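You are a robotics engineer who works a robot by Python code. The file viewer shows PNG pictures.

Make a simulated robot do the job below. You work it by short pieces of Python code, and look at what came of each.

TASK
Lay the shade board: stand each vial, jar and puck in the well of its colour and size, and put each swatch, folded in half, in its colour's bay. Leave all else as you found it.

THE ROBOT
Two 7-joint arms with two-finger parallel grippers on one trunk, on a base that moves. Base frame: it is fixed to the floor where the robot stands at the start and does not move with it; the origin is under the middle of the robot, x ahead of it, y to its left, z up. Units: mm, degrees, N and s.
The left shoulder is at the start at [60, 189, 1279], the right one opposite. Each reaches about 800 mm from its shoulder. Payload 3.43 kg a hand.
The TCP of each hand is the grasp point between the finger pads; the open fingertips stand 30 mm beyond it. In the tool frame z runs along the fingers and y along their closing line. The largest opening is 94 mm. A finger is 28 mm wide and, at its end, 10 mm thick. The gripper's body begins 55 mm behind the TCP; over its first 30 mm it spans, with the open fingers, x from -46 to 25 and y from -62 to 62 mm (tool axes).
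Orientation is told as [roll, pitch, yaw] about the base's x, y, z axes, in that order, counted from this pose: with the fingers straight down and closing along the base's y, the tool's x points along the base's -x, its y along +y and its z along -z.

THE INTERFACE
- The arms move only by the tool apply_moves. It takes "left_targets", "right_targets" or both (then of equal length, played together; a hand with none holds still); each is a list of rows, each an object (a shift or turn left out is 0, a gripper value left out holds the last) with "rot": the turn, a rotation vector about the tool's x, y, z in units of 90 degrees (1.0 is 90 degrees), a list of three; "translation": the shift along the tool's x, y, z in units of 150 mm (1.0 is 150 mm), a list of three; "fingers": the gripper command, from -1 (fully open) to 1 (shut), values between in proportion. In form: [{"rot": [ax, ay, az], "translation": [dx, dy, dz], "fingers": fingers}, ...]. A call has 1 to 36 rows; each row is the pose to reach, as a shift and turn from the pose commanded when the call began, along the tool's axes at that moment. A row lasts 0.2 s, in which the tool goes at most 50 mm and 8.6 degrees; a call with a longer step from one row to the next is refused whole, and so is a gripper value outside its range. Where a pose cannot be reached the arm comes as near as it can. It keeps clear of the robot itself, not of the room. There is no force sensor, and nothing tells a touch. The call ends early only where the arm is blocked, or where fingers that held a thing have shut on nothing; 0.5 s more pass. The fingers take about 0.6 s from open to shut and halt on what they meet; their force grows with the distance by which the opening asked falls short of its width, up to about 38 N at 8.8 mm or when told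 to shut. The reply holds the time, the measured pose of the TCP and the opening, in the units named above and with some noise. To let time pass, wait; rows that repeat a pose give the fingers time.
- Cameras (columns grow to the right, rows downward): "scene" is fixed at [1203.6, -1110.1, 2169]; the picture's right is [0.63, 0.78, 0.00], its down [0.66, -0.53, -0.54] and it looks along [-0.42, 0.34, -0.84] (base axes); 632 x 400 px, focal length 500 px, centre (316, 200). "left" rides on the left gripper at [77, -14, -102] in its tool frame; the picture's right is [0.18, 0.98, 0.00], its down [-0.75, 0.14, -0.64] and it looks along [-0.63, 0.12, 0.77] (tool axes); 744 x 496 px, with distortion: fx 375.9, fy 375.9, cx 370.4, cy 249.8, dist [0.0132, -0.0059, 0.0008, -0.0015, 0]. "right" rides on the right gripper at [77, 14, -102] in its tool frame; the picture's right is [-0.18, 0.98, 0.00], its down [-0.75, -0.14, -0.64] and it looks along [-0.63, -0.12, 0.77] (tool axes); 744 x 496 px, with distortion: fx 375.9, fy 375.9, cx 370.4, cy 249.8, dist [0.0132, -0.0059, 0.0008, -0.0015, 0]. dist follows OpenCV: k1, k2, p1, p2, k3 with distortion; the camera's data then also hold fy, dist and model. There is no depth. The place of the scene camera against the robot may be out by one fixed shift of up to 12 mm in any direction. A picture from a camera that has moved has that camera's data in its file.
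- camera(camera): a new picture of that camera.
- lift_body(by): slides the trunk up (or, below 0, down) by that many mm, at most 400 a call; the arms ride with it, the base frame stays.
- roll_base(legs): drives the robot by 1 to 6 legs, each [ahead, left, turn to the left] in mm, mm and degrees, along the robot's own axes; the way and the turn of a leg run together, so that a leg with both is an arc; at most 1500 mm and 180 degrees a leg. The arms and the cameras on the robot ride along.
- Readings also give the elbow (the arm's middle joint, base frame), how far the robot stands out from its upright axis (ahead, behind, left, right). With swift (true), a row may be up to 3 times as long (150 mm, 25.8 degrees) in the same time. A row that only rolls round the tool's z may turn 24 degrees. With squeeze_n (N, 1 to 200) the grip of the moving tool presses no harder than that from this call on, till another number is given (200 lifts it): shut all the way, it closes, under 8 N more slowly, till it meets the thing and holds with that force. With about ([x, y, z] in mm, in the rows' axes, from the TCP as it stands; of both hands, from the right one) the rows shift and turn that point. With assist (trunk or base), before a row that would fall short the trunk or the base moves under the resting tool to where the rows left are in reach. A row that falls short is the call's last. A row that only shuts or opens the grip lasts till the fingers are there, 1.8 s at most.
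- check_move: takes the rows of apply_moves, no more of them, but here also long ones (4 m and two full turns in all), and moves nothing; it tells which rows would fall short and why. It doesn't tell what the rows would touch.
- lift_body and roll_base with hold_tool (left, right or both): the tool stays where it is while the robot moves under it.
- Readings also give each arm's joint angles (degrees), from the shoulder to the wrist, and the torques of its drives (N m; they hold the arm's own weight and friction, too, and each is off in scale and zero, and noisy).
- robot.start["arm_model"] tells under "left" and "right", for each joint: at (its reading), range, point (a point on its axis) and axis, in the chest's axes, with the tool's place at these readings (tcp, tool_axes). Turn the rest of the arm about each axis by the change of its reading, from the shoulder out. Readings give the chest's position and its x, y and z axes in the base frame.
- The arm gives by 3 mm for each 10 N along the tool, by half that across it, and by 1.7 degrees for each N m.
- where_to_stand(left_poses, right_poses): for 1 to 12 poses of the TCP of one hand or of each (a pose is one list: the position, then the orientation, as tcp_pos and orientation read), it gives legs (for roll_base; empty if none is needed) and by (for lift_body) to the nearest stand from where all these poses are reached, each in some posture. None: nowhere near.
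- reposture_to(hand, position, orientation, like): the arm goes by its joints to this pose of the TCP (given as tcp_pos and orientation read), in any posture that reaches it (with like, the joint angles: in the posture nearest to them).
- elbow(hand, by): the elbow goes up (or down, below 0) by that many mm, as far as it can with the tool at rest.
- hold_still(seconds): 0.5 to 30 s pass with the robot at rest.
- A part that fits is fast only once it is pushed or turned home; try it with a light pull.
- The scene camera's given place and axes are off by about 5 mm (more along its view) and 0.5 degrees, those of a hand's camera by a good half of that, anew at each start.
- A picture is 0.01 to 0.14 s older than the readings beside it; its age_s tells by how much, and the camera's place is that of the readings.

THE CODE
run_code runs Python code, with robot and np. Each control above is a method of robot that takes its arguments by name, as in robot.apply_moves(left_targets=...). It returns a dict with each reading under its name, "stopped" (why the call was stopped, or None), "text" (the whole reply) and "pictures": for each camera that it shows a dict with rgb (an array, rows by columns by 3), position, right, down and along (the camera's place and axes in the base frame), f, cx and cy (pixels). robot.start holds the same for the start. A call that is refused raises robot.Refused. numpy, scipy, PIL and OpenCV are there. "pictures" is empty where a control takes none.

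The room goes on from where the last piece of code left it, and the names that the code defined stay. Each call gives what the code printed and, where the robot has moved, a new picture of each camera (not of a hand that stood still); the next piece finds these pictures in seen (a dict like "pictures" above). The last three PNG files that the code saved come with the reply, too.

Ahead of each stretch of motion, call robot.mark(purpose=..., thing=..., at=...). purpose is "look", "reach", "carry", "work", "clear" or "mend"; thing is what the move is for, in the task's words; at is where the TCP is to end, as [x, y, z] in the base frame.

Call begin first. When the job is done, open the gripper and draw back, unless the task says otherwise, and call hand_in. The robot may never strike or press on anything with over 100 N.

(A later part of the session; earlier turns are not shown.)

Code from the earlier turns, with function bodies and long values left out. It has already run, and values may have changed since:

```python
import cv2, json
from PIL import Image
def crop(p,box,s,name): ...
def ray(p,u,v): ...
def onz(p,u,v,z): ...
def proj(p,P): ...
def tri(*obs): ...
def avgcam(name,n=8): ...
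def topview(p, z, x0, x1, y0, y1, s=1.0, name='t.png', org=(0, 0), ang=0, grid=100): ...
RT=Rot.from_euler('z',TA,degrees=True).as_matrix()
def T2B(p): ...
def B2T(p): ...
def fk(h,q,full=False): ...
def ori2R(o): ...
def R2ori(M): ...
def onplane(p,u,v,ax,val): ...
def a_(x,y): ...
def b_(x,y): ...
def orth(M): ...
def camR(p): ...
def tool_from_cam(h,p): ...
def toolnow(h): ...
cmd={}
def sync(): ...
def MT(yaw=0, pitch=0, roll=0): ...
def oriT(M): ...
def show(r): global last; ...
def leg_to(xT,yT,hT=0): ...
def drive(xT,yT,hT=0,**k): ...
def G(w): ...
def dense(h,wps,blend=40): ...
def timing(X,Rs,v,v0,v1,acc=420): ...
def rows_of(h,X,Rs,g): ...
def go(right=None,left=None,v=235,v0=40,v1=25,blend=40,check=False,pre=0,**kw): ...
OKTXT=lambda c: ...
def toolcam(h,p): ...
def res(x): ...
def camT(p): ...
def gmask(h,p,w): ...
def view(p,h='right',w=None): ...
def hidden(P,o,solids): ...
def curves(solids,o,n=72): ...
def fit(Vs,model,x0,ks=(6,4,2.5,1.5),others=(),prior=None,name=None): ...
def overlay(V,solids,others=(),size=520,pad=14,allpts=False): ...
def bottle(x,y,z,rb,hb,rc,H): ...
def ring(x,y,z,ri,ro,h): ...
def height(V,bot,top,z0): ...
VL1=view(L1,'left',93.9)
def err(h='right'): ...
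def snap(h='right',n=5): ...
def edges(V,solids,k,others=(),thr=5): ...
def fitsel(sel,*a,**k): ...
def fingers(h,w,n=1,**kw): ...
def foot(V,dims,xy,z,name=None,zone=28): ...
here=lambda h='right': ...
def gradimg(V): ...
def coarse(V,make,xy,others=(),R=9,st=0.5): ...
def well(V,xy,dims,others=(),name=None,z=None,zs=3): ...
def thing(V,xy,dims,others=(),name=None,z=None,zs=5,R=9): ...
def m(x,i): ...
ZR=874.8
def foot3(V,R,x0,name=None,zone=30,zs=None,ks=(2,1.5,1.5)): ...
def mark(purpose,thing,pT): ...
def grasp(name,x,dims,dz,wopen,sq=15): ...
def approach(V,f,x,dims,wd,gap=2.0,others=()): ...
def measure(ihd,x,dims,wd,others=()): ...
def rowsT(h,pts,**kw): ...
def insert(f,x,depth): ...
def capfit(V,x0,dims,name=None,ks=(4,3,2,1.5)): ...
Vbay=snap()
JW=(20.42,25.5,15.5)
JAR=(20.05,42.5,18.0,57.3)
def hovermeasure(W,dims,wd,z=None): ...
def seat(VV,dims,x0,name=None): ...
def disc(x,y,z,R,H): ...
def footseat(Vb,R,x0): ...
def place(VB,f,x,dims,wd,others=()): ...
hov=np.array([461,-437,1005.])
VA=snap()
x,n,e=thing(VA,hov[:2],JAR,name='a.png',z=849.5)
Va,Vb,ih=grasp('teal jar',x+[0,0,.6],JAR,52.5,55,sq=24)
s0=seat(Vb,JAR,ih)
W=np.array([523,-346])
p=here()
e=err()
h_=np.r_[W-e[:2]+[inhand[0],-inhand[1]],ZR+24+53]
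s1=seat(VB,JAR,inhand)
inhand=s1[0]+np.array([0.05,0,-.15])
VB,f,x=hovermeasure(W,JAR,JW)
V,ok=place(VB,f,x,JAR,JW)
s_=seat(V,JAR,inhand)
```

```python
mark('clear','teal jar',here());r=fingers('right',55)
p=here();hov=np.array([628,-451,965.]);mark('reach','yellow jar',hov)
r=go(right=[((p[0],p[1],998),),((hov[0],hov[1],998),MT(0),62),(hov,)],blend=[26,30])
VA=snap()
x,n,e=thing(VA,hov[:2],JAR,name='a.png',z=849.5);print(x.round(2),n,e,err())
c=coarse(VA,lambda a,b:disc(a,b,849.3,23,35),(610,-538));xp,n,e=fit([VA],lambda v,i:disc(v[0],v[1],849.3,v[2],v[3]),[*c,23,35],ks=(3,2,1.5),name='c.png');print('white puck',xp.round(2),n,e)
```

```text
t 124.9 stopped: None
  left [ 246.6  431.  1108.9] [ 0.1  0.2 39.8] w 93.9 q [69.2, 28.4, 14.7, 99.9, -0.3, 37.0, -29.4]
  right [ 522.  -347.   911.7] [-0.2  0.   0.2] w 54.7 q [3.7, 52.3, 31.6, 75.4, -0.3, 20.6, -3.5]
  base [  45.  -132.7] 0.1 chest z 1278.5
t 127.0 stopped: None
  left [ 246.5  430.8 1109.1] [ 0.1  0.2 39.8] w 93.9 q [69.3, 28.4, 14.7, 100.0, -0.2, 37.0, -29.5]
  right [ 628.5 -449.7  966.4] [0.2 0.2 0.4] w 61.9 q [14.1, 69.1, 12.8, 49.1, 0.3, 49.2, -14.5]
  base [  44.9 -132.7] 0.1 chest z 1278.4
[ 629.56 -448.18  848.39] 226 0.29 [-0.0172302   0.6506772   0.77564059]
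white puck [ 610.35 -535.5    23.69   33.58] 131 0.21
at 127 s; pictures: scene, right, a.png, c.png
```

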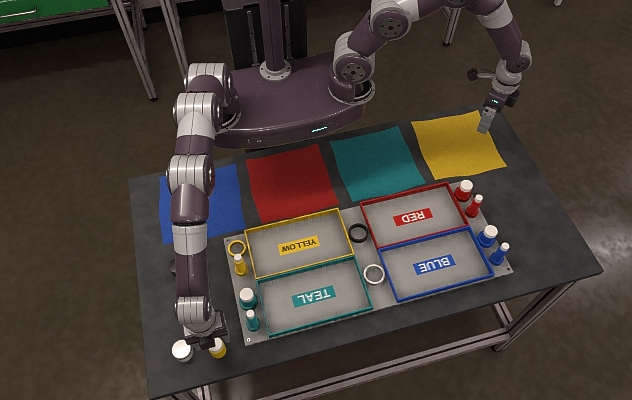

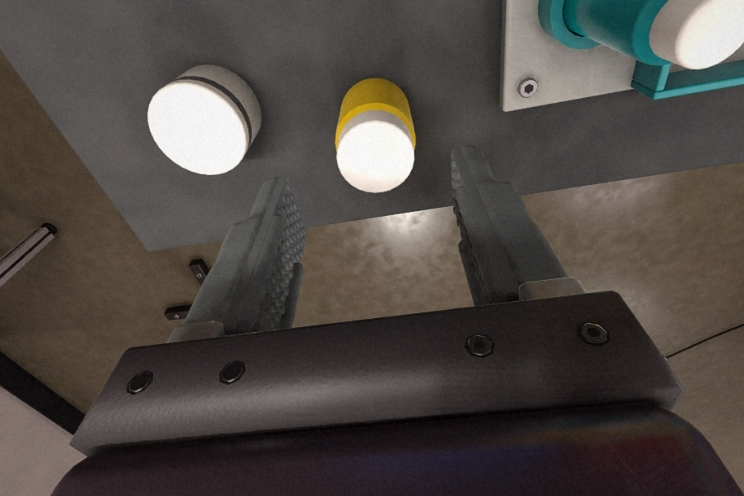

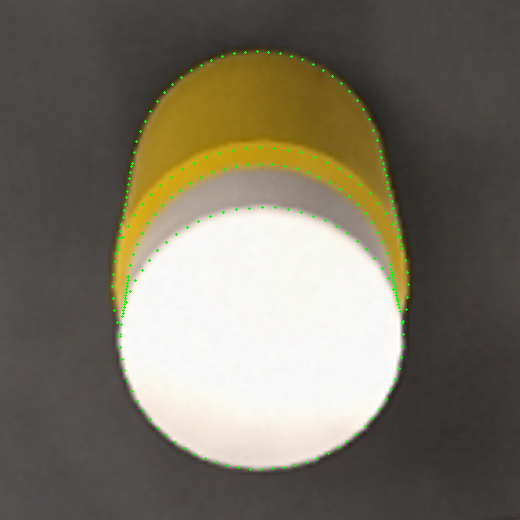

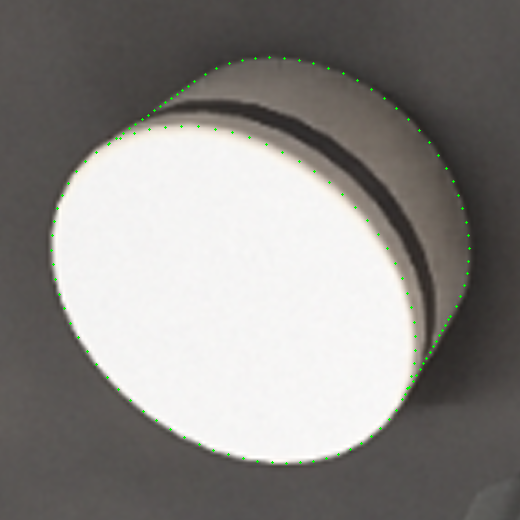

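```python
VYJ=VA
Va,Vb,ih=grasp('yellow jar',x+[-.3,0,.8],JAR,52.5,55,sq=24)
s0=seat(Vb,JAR,ih);print(s0);inhand=s0[0]+np.array([0.05,0,-.15])
W=np.array([356,-348]);p=here();mark('carry','yellow jar',[*W,859.4+53]);e=err()
h_=np.r_[W-e[:2]+[inhand[0],-inhand[1]],ZR+24+53]
r=go(right=[((p[0],p[1],1012),),((h_[0],h_[1],1012),MT(0)),(h_,)],blend=[35,25])
VB=snap();s1=seat(VB,JAR,inhand);print(s1);inhand=s1[0]+np.array([0.05,0,-.15])
VB,f,x=hovermeasure(W,JAR,JW)
```

```text
t 128.1 stopped: None
  left [ 247.2  430.6 1109.2] [ 0.1  0.2 39.8] w 93.9 q [69.3, 28.4, 14.7, 99.9, -0.2, 37.0, -29.5]
  right [ 630.1 -448.6  901.8] [ 0.  -0.1 -0. ] w 54.7 q [13.8, 80.8, 10.7, 41.0, 0.0, 47.3, -13.7]
  base [  45.  -132.7] 0.1 chest z 1278.4
before [ 628.87 -448.62  849.36] [ 0.64  0.58 51.8 ] 194 0.43
t 129.2 stopped: None
  left [ 247.3  430.6 1109.2] [ 0.1  0.2 39.8] w 93.9 q [69.3, 28.4, 14.7, 99.9, -0.2, 37.0, -29.4]
  right [ 629.7 -448.3  902.3] [-0.2  0.1  0. ] w 38.8 q [13.7, 80.7, 10.7, 41.1, -0.3, 47.4, -13.4]
  base [  45.  -132.7] 0.1 chest z 1278.4
after [ 628.45 -448.4   849.4 ] [ 0.63  0.79 52.5 ] 94 0.24
(array([ 0.71,  0.82, 52.43]), 75, 0.16)
t 132.1 stopped: None
  left [ 247.1  430.9 1108.8] [ 0.1  0.3 39.8] w 93.9 q [69.2, 28.4, 15.3, 99.5, -0.3, 36.9, -29.3]
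  right [ 356.6 -347.7  952.1] [ 0.  -0.1  0.2] w 38.8 q [6.4, 27.2, 47.4, 109.3, -1.5, -4.1, -5.0]
  base [  45.1 -132.8] 0.1 chest z 1279.8
(array([ 0.75,  0.75, 52.64]), 69, 0.19)
foot [ 355.37 -347.46  899.03] 32 0.09 pred [ 355.37 -347.56  899.04]
   free radius [ 355.25 -347.48   19.95] 33 0.07
well [ 355.4  -350.01  875.76] 144 0.12
at 132 s; pictures: scene, right, a.png, b.png
```

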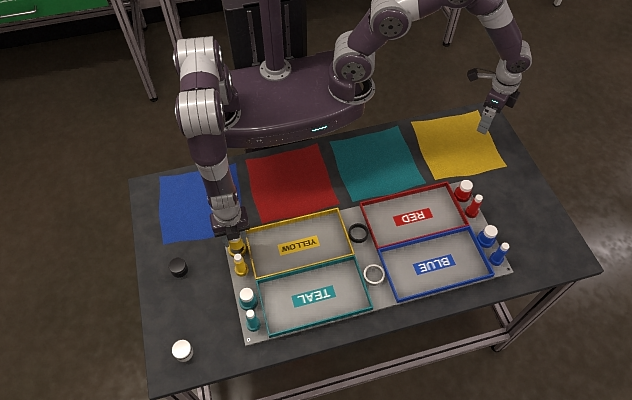

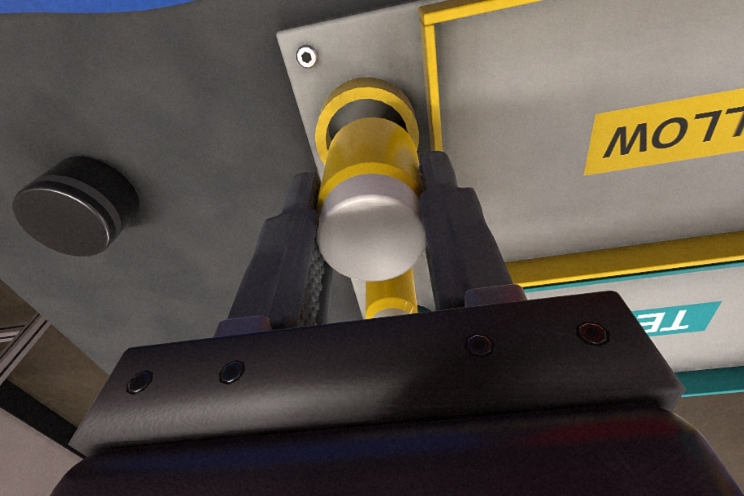

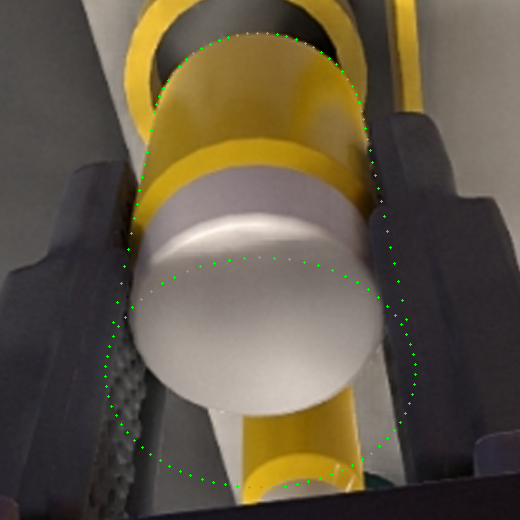

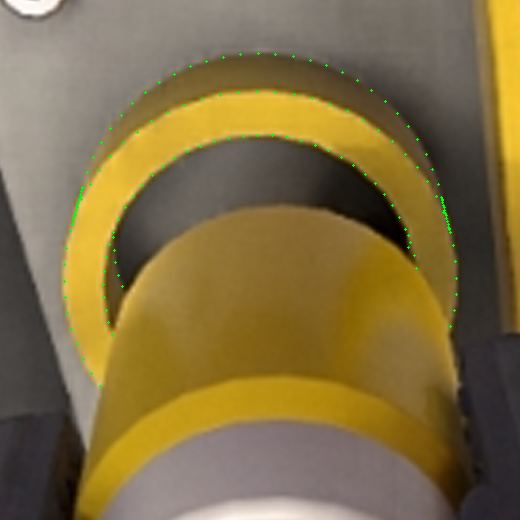

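```python
VYW=VB
V,ok=place(VB,f,x,JAR,JW)
s_=seat(V,JAR,inhand);print(s_,V['tcp']+V['M']@s_[0])
```

```text
t 133.1 stopped: None
  left [ 247.1  430.9 1109. ] [ 0.1  0.2 39.8] w 93.9 q [69.2, 28.4, 15.3, 99.6, -0.3, 36.9, -29.3]
  right [ 356.9 -350.4  931.9] [ 0.  -0.1  0.2] w 38.8 q [7.0, 31.1, 48.8, 105.9, -0.6, -5.9, -6.5]
  base [  45.  -132.7] 0.1 chest z 1279.9
foot [ 355.81 -350.28  878.73] 32 0.07 pred [ 355.85 -350.28  878.72]
well [ 355.28 -350.    875.55] 124 0.11 offset [ 0.54 -0.28  3.17] err [-0.25  0.99  0.2 ]
t 134.2 stopped: None
  left [ 247.1  430.9 1109. ] [ 0.1  0.2 39.8] w 93.9 q [69.2, 28.4, 15.3, 99.6, -0.3, 36.9, -29.3]
  right [ 356.9 -350.3  924.8] [0.  0.  0.2] w 38.8 q [6.9, 32.5, 49.2, 104.8, -0.4, -6.5, -6.5]
  base [  45.  -132.7] 0.1 chest z 1279.9
entry [ 0.27 -0.16  0.01] [0.56, -10.83, -6.24, -0.4, -0.01, 0.12, 0.0]
t 134.9 stopped: None
  left [ 247.1  430.9 1109.1] [ 0.1  0.2 39.8] w 93.9 q [69.2, 28.4, 15.3, 99.6, -0.3, 36.9, -29.3]
  right [ 357.1 -350.2  913.6] [-0.1  0.   0.1] w 38.8 q [6.9, 34.7, 49.7, 102.9, -0.1, -7.4, -6.8]
  base [  45.  -132.7] 0.1 chest z 1279.9
floor [0.65 0.02 0.76] [0.1, -10.9, -5.21, 0.3, 0.03, 0.11, -0.02]
(array([ 0.93,  0.6 , 52.44]), 55, 0.2) [ 355.81693187 -350.27018103  860.46797512]
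at 135 s; pictures: scene, right, a.png, b.png, c.png
```

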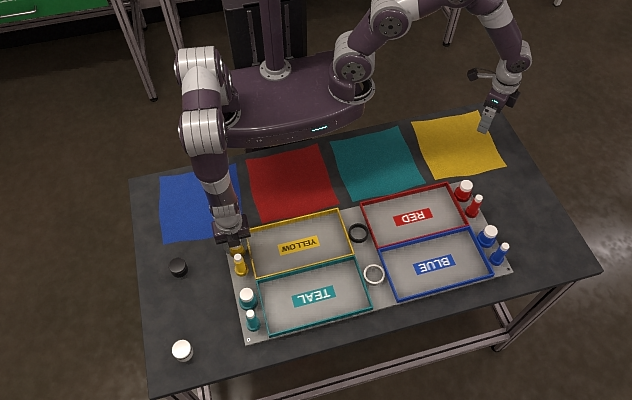

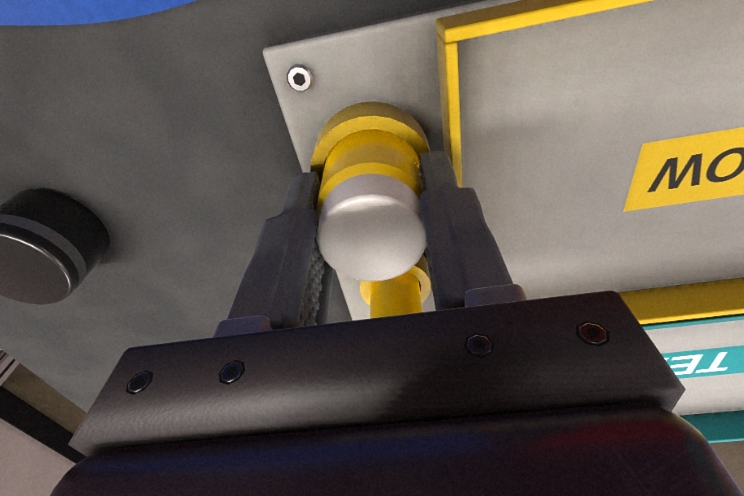

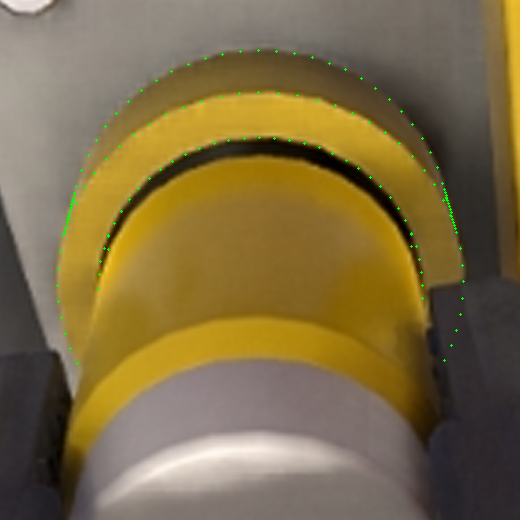

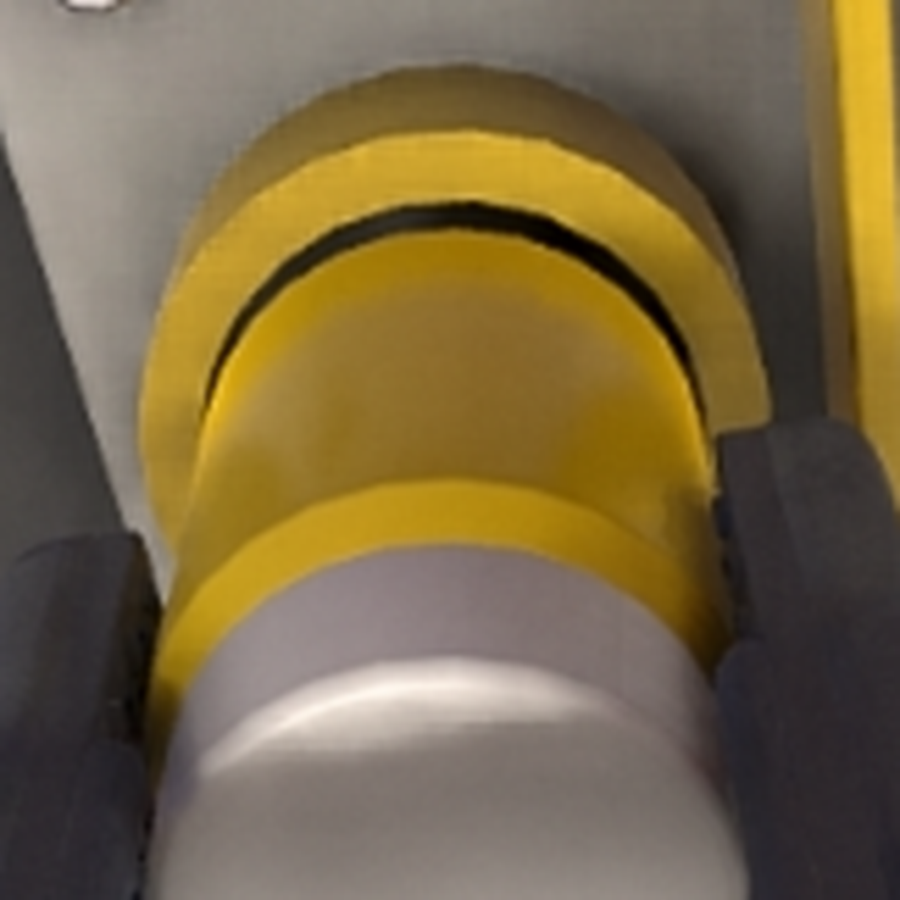

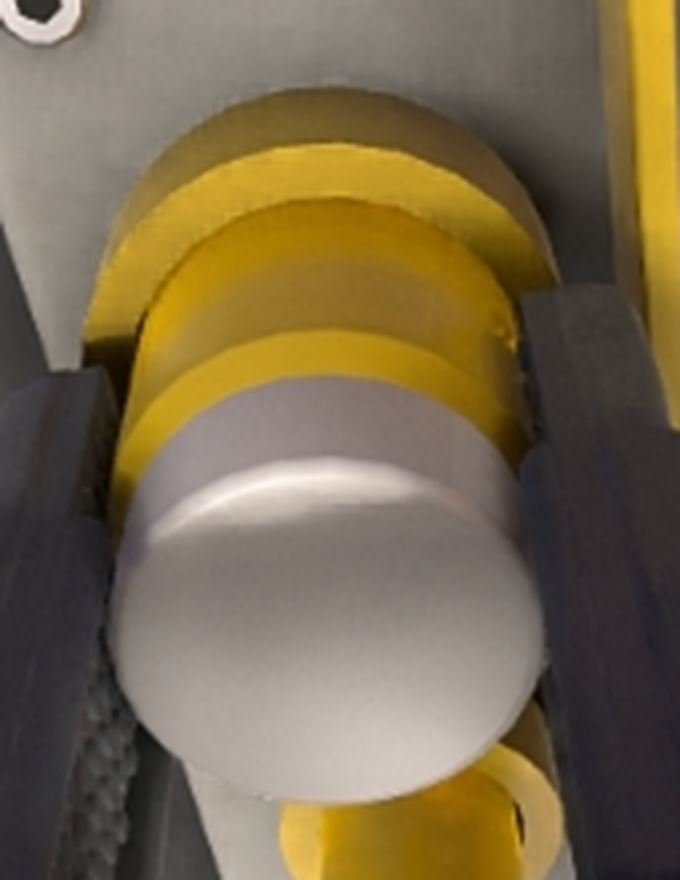

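```python
p0=onz(Vbay,42,97,872);print(p0)
c=coarse(Vbay,lambda a,b:ring(a,b,873,24,29,14),p0[:2]);xx,n,e=fit([Vbay],lambda v,i:ring(v[0],v[1],859.4+v[4],v[2],v[3],v[4]),[*c,24,29,14],ks=(3,2,1.5,1.5),name='b.png');print('white well',xx.round(2),n,e)
for uv in((306,100),(296,236.5)):
    p0=onz(VL1,*uv,873);c=coarse(VL1,lambda a,b:ring(a,b,873,24,29,14),p0[:2]);xx,n,e=fit([VL1],lambda v,i:ring(v[0],v[1],859.4+v[4],v[2],v[3],v[4]),[*c,24,29,14],ks=(3,2,1.5,1.5),name='c.png');print('left cam',xx.round(2),n,e)
mark('clear','yellow jar',here());r=fingers('right',55)
p=here();hov=np.array([371,-522,945.]);mark('reach','black puck',hov)
r=go(right=[((p[0],p[1],975),),((hov[0],hov[1],975),MT(0),70),(hov,)],blend=[20,28])
VA=snap()
c=coarse(VA,lambda a,b:disc(a,b,849.7,23.3,34.5),hov[:2]);xp,n,e=fit([VA],lambda v,i:disc(v[0],v[1],849.7,v[2],v[3]),[*c,23.3,34.5],ks=(3,2,1.5),name='a.png');print('black puck',xp.round(2),n,e,err())
```

```text
[533.68445903  18.77188786 872.        ]
white well [534.92  14.32  24.04  29.13  15.94] 153 0.11
left cam [395.    10.48  23.96  29.03  14.96] 212 0.09
left cam [531.61  10.46  23.46  29.21  15.51] 219 0.09
t 135.5 stopped: None
  left [ 247.1  430.9 1109. ] [ 0.1  0.2 39.8] w 93.9 q [69.2, 28.4, 15.3, 99.6, -0.3, 36.9, -29.3]
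  right [ 356.5 -350.   913.1] [-0.2 -0.1  0.2] w 54.7 q [6.7, 34.8, 49.8, 102.9, 0.9, -7.6, -7.6]
  base [  45.  -132.7] 0.1 chest z 1279.9
t 137.5 stopped: None
  left [ 247.3  430.1 1109.4] [ 0.1  0.2 39.8] w 93.9 q [69.2, 27.6, 16.5, 98.8, -0.3, 37.2, -29.3]
  right [ 372.1 -521.7  945.7] [0.  0.  0.3] w 68.8 q [37.2, 37.4, 37.2, 97.1, 0.6, 8.3, -38.0]
  base [  45.  -132.7] 0.1 chest z 1278.8
black puck [ 369.14 -521.15   22.58   37.76] 121 0.4 [ 0.36240776 -0.16518959  0.04033655]
at 137 s; pictures: scene, right, b.png, c.png, a.png
```

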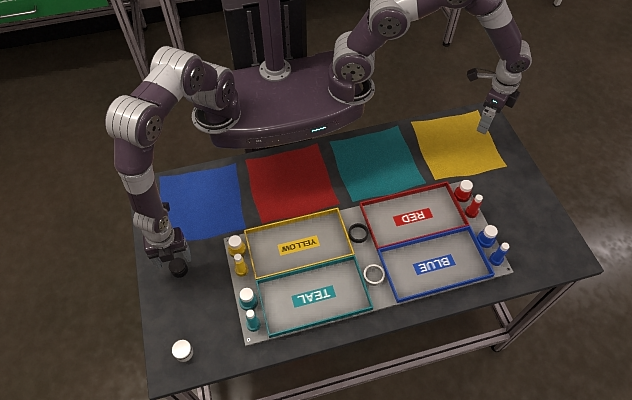

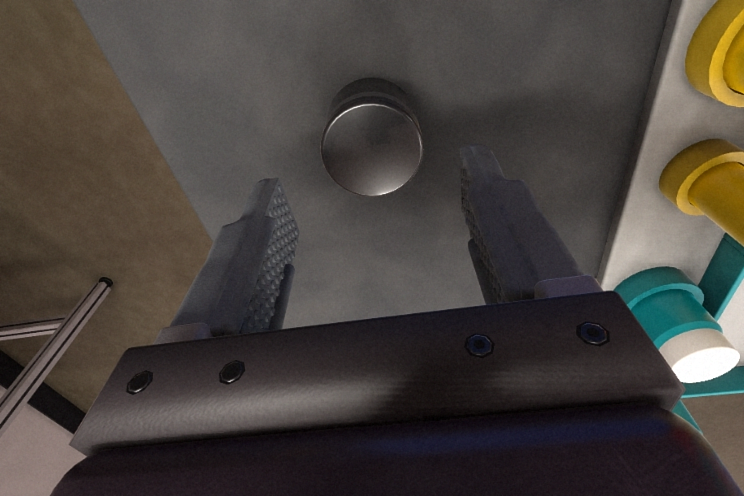

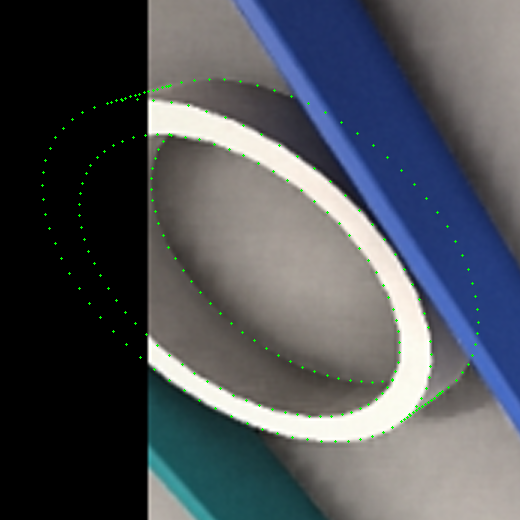

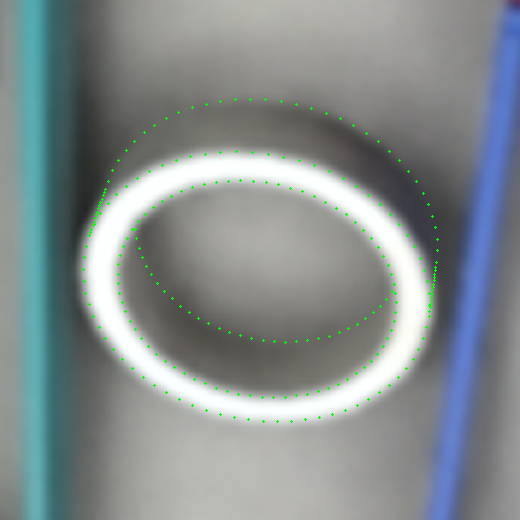

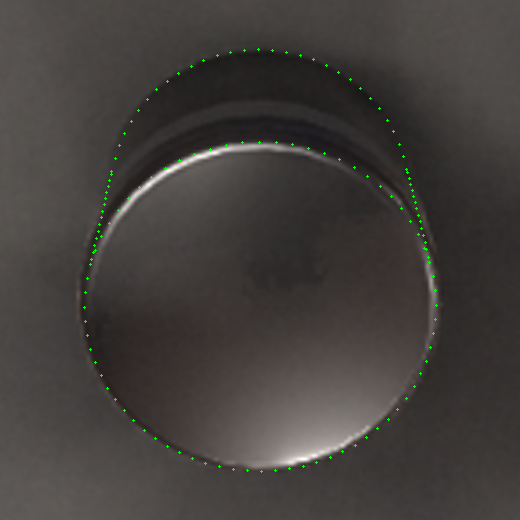

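```python
PW=(23.95,29.02,15.5);PR=23.55
def puckfoot(V,x0,ks=(3,2,1.5,1.5),name=None,free=False):
    z=x0[2]
    if free: return fitsel(lambda P:P[:,2]<z+18,[V],lambda v,i:disc(v[0],v[1],z,v[2],33),[*x0[:2],PR],ks=ks,name=name)
    xx,n,e=fitsel(lambda P:P[:,2]<z+18,[V],lambda v,i:disc(v[0],v[1],z,PR,33),x0[:2],ks=ks,name=name);return np.r_[xx,z],n,e
x,n,e=puckfoot(VA,[370,-521.2,849.7]);print(x.round(2),n,e,puckfoot(VA,x,free=True))
def grasp_puck(name,x,dz=47):
    M=RT.T@cmd['right'][1];e=err();tgt=np.array(x)-M@np.array([0,0.6,dz])-e
    mark('reach',name,tgt);p=here()
    go(right=[((tgt[0],tgt[1],p[2]-12),),(tgt,None,62)],blend=10,v=150)
    Va=snap(n=8);xa,n,e=puckfoot(Va,x);ih=Va['M'].T@(xa-Va['tcp']);print('before',xa.round(2),ih.round(2),n,e,puckfoot(Va,xa,free=True))
    assert abs(ih[1]-.6)<2.5 and abs(ih[0])<3
    fingers('right',0,squeeze_n=30)
    Vb=snap(n=8);x0=Vb['tcp']+Vb['M']@np.array([ih[0],.6,ih[2]]);x0[2]=x[2]
    xb,n,e=puckfoot(Vb,x0,name='a.png');ih=Vb['M'].T@(xb-Vb['tcp']);print('after',xb.round(2),ih.round(2),n,e,puckfoot(Vb,xb,free=True))
    return Va,Vb,ih
Va,Vb,ih=grasp_puck('black puck',x)
```

```text
[ 370.16 -521.33  849.7 ] 35 0.13 (array([ 370.29762588, -521.35090072,   23.67456349]), 36, 0.13)
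t 138.4 stopped: None
  left [ 247.1  430.1 1109.4] [ 0.1  0.2 39.8] w 93.9 q [69.2, 27.6, 16.5, 98.8, -0.3, 37.2, -29.3]
  right [ 371.4 -520.7  897.2] [0.  0.1 0.3] w 61.6 q [37.1, 46.0, 38.6, 90.8, -0.8, 4.5, -36.5]
  base [  45.1 -132.8] 0.1 chest z 1278.8
before [ 369.78 -521.61  849.7 ] [ 0.68 -0.21 46.68] 29 0.22 (array([ 370.41147648, -521.50699824,   24.11783146]), 31, 0.07)
t 139.1 stopped: None
  left [ 246.9  430.2 1109.5] [ 0.1  0.2 39.8] w 93.9 q [69.2, 27.6, 16.5, 98.8, -0.3, 37.2, -29.3]
  right [ 370.5 -521.2  897.6] [-0.1  0.2  0.3] w 47.1 q [37.1, 45.9, 38.7, 90.8, -1.7, 4.6, -35.6]
  base [  45.1 -132.8] 0.1 chest z 1278.8
after [ 369.8  -521.31  849.7 ] [ 0.14  0.5  47.35] 31 0.26 (array([ 370.41450106, -521.18174466,   24.08295386]), 30, 0.09)
at 139 s; pictures: scene, right, a.png
```

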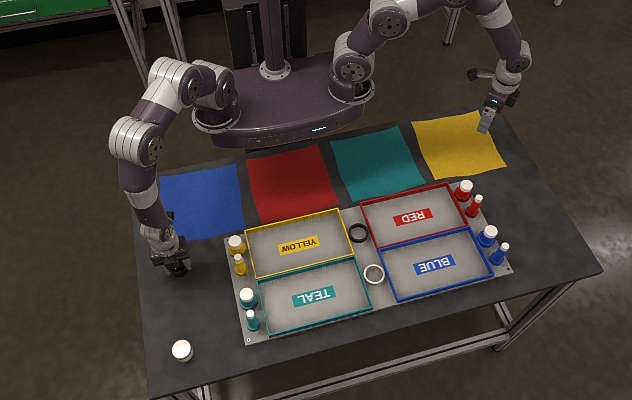

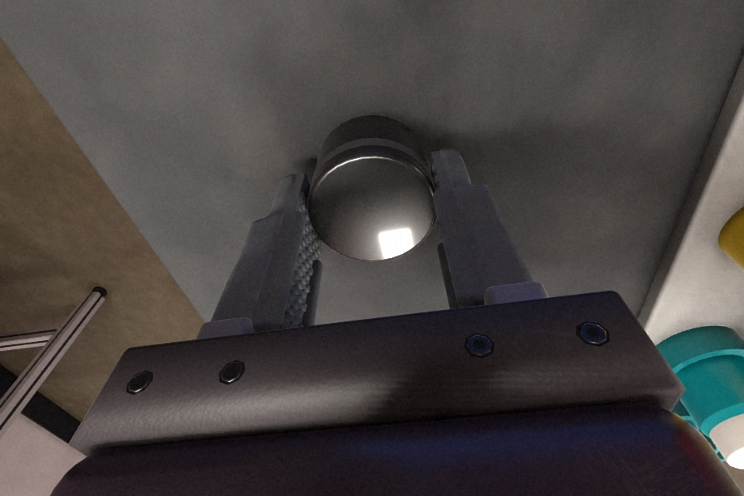

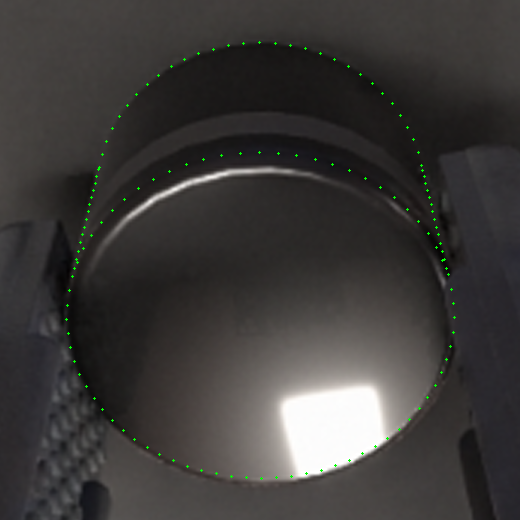

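```python
PR=24.05
xb,n,e=puckfoot(Vb,[370.4,-521.2,849.7]);inhand=Vb['M'].T@(xb-Vb['tcp']);print(inhand)
W=np.array([395,11]);p=here();mark('carry','black puck',[*W,859.4+47]);e=err()
h_=np.r_[W,ZR+24+47.4]
r=go(right=[((p[0],p[1],1010),),((385,-270,1010),MT(42)),((h_[0],h_[1],995),MT(90)),(h_,)],blend=[35,80,35])
VB=snap(n=8);fh=VB['tcp']+VB['M']@inhand
f,n,e=puckfoot(VB,fh,name='a.png');print('foot',f.round(2),n,e,'pred',fh.round(2),puckfoot(VB,f,free=True))
oth=disc(*f,PR,35)
c=coarse(VB,lambda a,b:ring(a,b,875,24.4,29.4,15.5),W,oth);xx,n,e=fit([VB],lambda v,i:ring(v[0],v[1],875,*v[2:]),[*c,24.4,29.4,15.5],ks=(3,2,1.5,1.5),others=oth,name='b.png');print('well',xx.round(2),n,e)
Image.fromarray(np.hstack([cv2.resize(q['rgb'][50:280,290:460],None,fx=4.5,fy=4.5,interpolation=cv2.INTER_CUBIC) for q in(Vb,VB)])).save('c.png')
```

```text
[-0.43449527  0.61435604 47.34388529]
t 143.0 stopped: None
  left [ 247.  431. 1109.] [ 0.1  0.2 39.8] w 93.9 q [69.1, 27.3, 16.5, 99.1, -0.3, 37.1, -29.2]
  right [395.2  12.7 946.6] [-0.2  0.1 89.9] w 47.1 q [-49.0, 51.5, 25.9, 75.8, -0.5, 26.6, -40.4]
  base [  44.9 -132.7] 0.1 chest z 1278.7
foot [394.57  12.32 898.8 ] 33 0.12 pred [394.48  12.37 898.8 ] (array([394.50733672,  12.57953173,  24.27029043]), 32, 0.08)
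well [392.63   9.22  24.4   29.37  15.59] 123 0.16
at 143 s; pictures: scene, right, a.png, b.png, c.png
```

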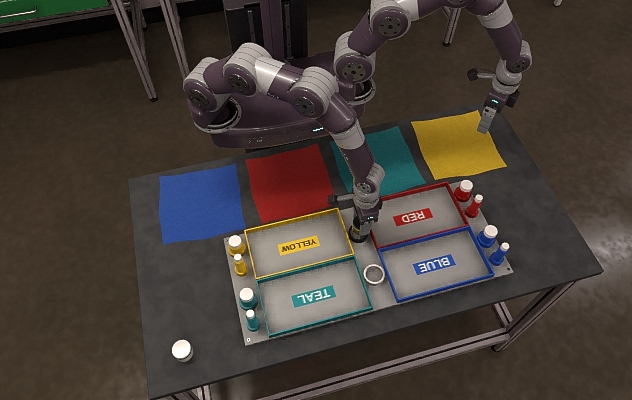

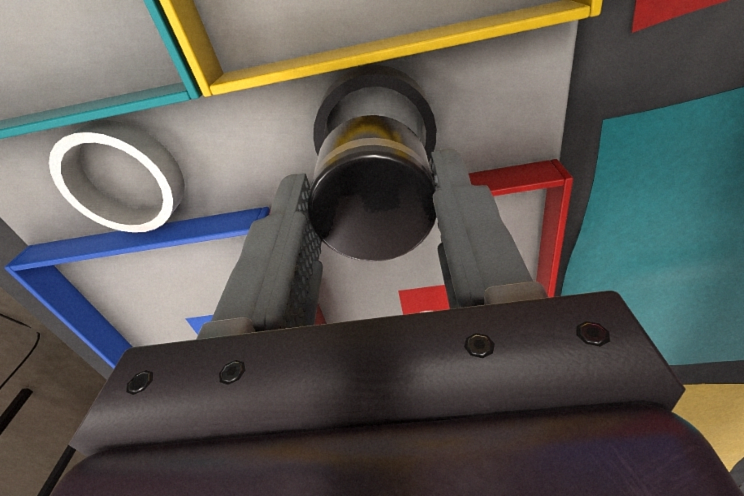

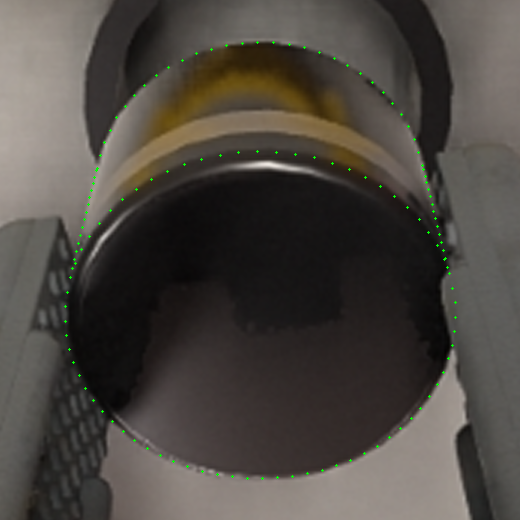

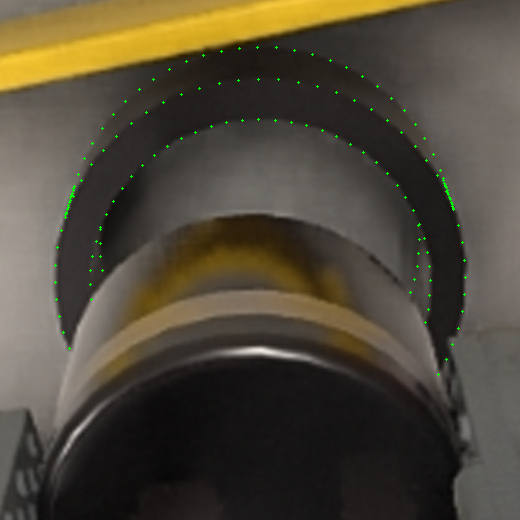

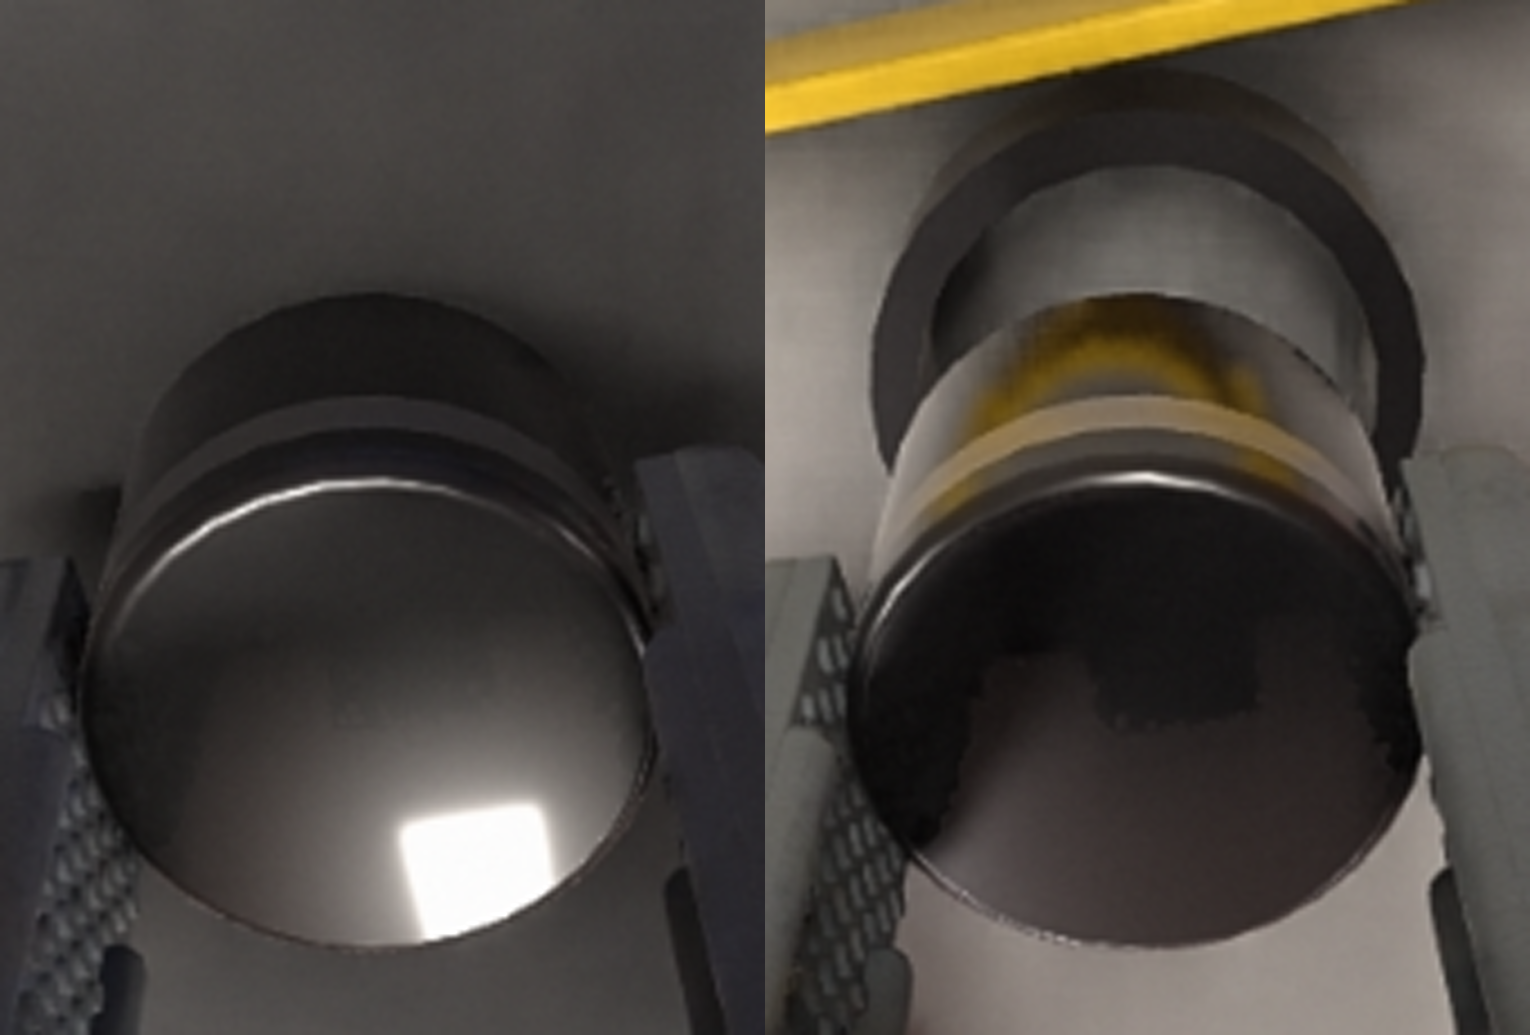

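```python
PW=(24.45,29.48,15.5);PD=(24.05,30,24.0,35)
inhand=inhand+np.array([.15,0,-.3]);fh=VB['tcp']+VB['M']@inhand
f,n,e=puckfoot(VB,fh,ks=(1.5,1.5));print('foot',f.round(2),n,e,'pred',fh.round(2))
x,n,e=well(VB,xx[:2],PW,bottle(*f,*PD),zs=1);print('well',x.round(2),n,e)
VB2,f2,x2=approach(VB,f,x,PD,PW,gap=2.5)
```

```text
foot [394.52  12.21 899.1 ] 32 0.1 pred [394.48  12.22 899.1 ]
well [392.67   9.44 874.45] 124 0.17
t 143.9 stopped: None
  left [ 247.2  431.2 1108.9] [ 0.1  0.2 39.8] w 93.9 q [69.1, 27.3, 16.5, 99.1, -0.3, 37.1, -29.2]
  right [392.8  10.3 924. ] [-0.2  0.2 89.9] w 47.1 q [-49.0, 54.5, 26.6, 74.2, -0.6, 24.5, -40.2]
  base [  45.  -132.7] 0.1 chest z 1278.7
foot [392.09   9.68 876.47] 18 0.14 pred [392.16   9.67 876.46]
well [393.01   9.32 873.88] 95 0.18 offset [-0.92  0.36  2.58] err [-0.51  1.23 -0.54]
at 144 s; pictures: scene, right, a.png, b.png
```

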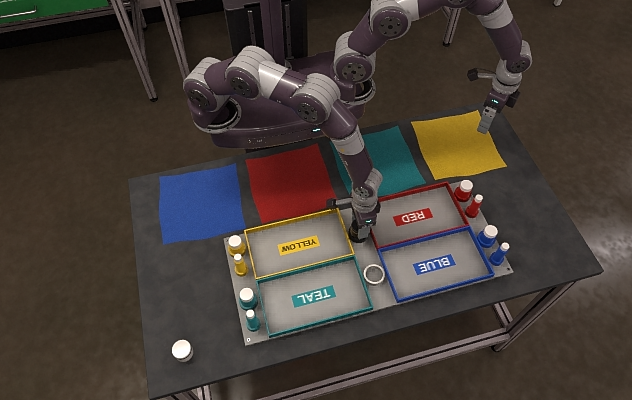

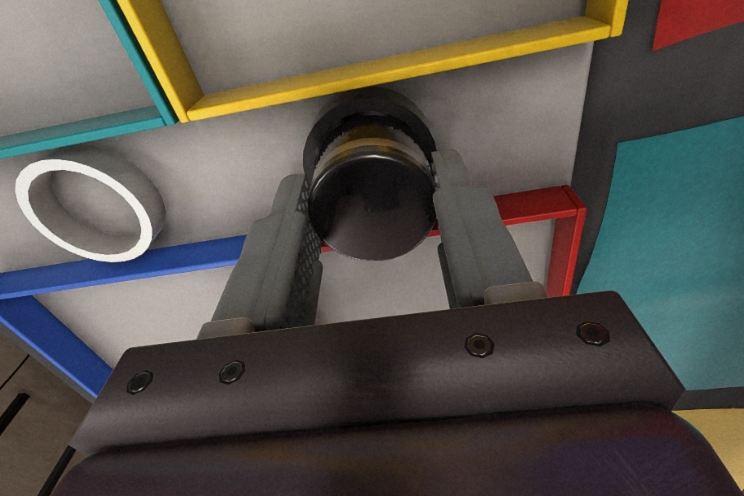

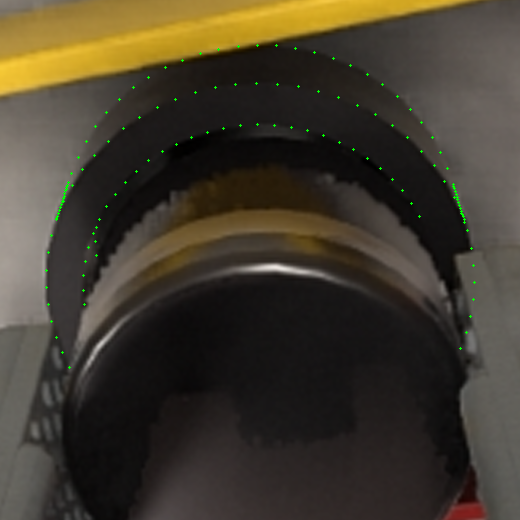

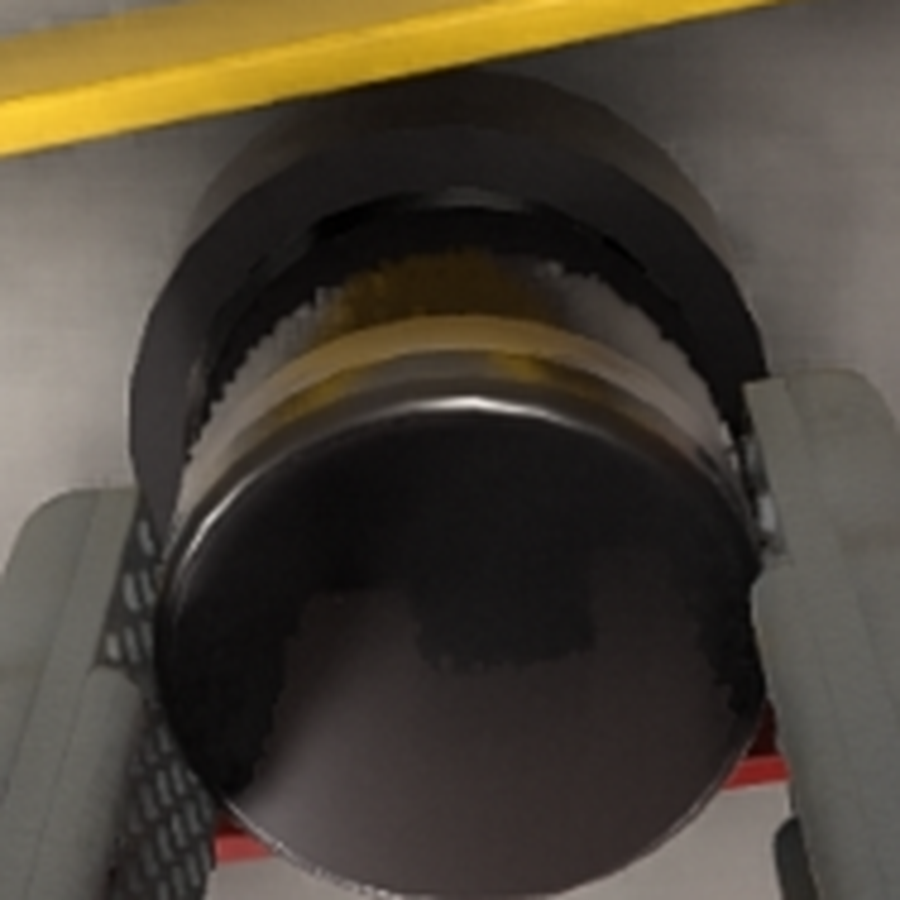

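```python
VPW=VB2
ok=insert(np.array([392.13,9.67,876.46]),np.array([392.87,9.27,874.4]),15.3)
V=snap();crop(V,(280,60,470,300),4,'c.png');print(V['tcp']+V['M']@inhand)
```

```text
t 144.9 stopped: None
  left [ 247.2  431.  1108.9] [ 0.1  0.2 39.8] w 93.9 q [69.1, 27.3, 16.5, 99.1, -0.3, 37.1, -29.2]
  right [393.1   9.7 918. ] [-0.2  0.2 89.9] w 47.1 q [-49.0, 55.6, 26.6, 73.5, -0.6, 24.2, -40.3]
  base [  45.  -132.7] 0.1 chest z 1278.7
entry [-0.56 -0.01  0.09] [0.34, -16.97, -8.73, -3.02, 0.04, -0.01, 0.01]
t 145.8 stopped: None
  left [ 247.1  431.  1109. ] [ 0.1  0.2 39.8] w 93.9 q [69.1, 27.3, 16.5, 99.1, -0.3, 37.1, -29.2]
  right [393.4   9.4 907.5] [-0.2  0.2 89.9] w 47.1 q [-48.9, 57.3, 26.6, 72.3, -0.5, 23.6, -40.4]
  base [  45.  -132.7] 0.1 chest z 1278.7
floor [-0.19 -0.41  1.08] [0.46, -15.99, -8.73, -3.06, -0.03, 0.24, 0.05]
[392.64677919   8.87498296 859.77772807]
at 146 s; pictures: scene, right, c.png
```

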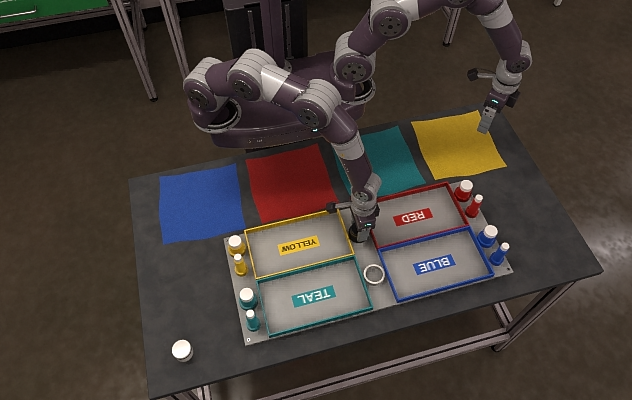

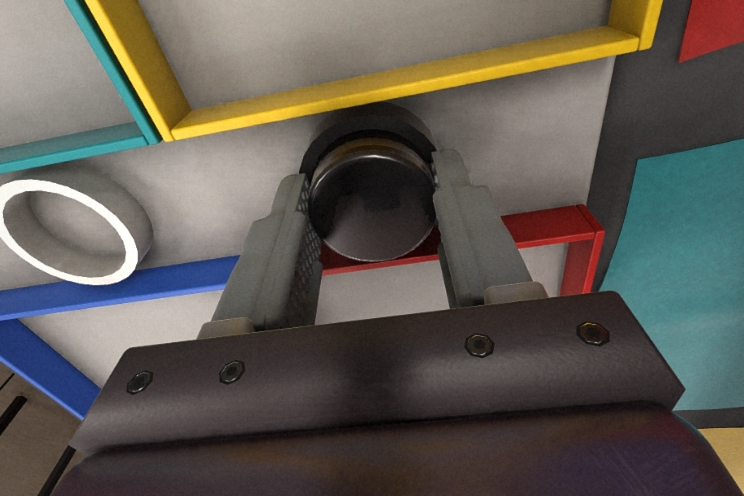

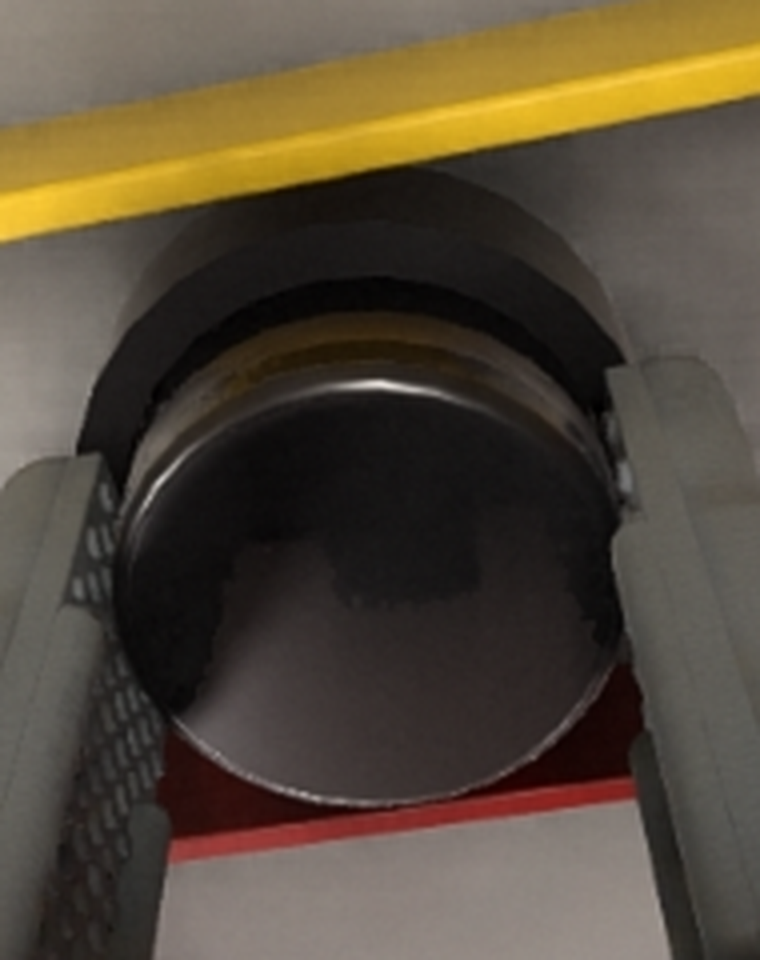

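```python
mark('clear','black puck',here());r=fingers('right',64)
p=here();hov=np.array([610.5,-536.5,945.]);mark('reach','white puck',hov)
r=go(right=[((p[0],p[1],1000),),((545,-370,1000),MT(45)),((hov[0],hov[1],990),MT(25),70),(hov,)],blend=[30,60,35])
VA=snap(n=8)
c=coarse(VA,lambda a,b:disc(a,b,849.5,24,33.5),hov[:2]);x,n,e=puckfoot(VA,[*c,849.5],name='a.png');print(x.round(2),n,e,puckfoot(VA,x,free=True),err())
```

```text
t 146.4 stopped: None
  left [ 247.1  431.1 1108.9] [ 0.1  0.2 39.8] w 93.9 q [69.1, 27.3, 16.5, 99.1, -0.3, 37.1, -29.2]
  right [393.3   9.4 906.3] [-0.1  0.2 89.9] w 64.2 q [-48.9, 57.6, 26.6, 72.1, -0.5, 23.7, -40.4]
  base [  45.  -132.7] 0.1 chest z 1278.7
t 150.5 stopped: None
  left [ 247.1  430.3 1109.3] [ 0.1  0.2 39.8] w 93.9 q [69.3, 27.5, 16.5, 98.9, -0.2, 37.2, -29.5]
  right [ 611.1 -534.8  946. ] [-0.1  0.1 25.1] w 69.9 q [23.1, 76.1, 9.0, 44.0, -0.1, 50.7, -48.0]
  base [  45.  -132.7] 0.1 chest z 1278.7
[ 611.21 -535.43  849.5 ] 44 0.17 (array([ 611.02962576, -535.45457036,   23.90130615]), 44, 0.14) [0.16635748 0.82251346 0.60022198]
at 150 s; pictures: scene, right, a.png
```

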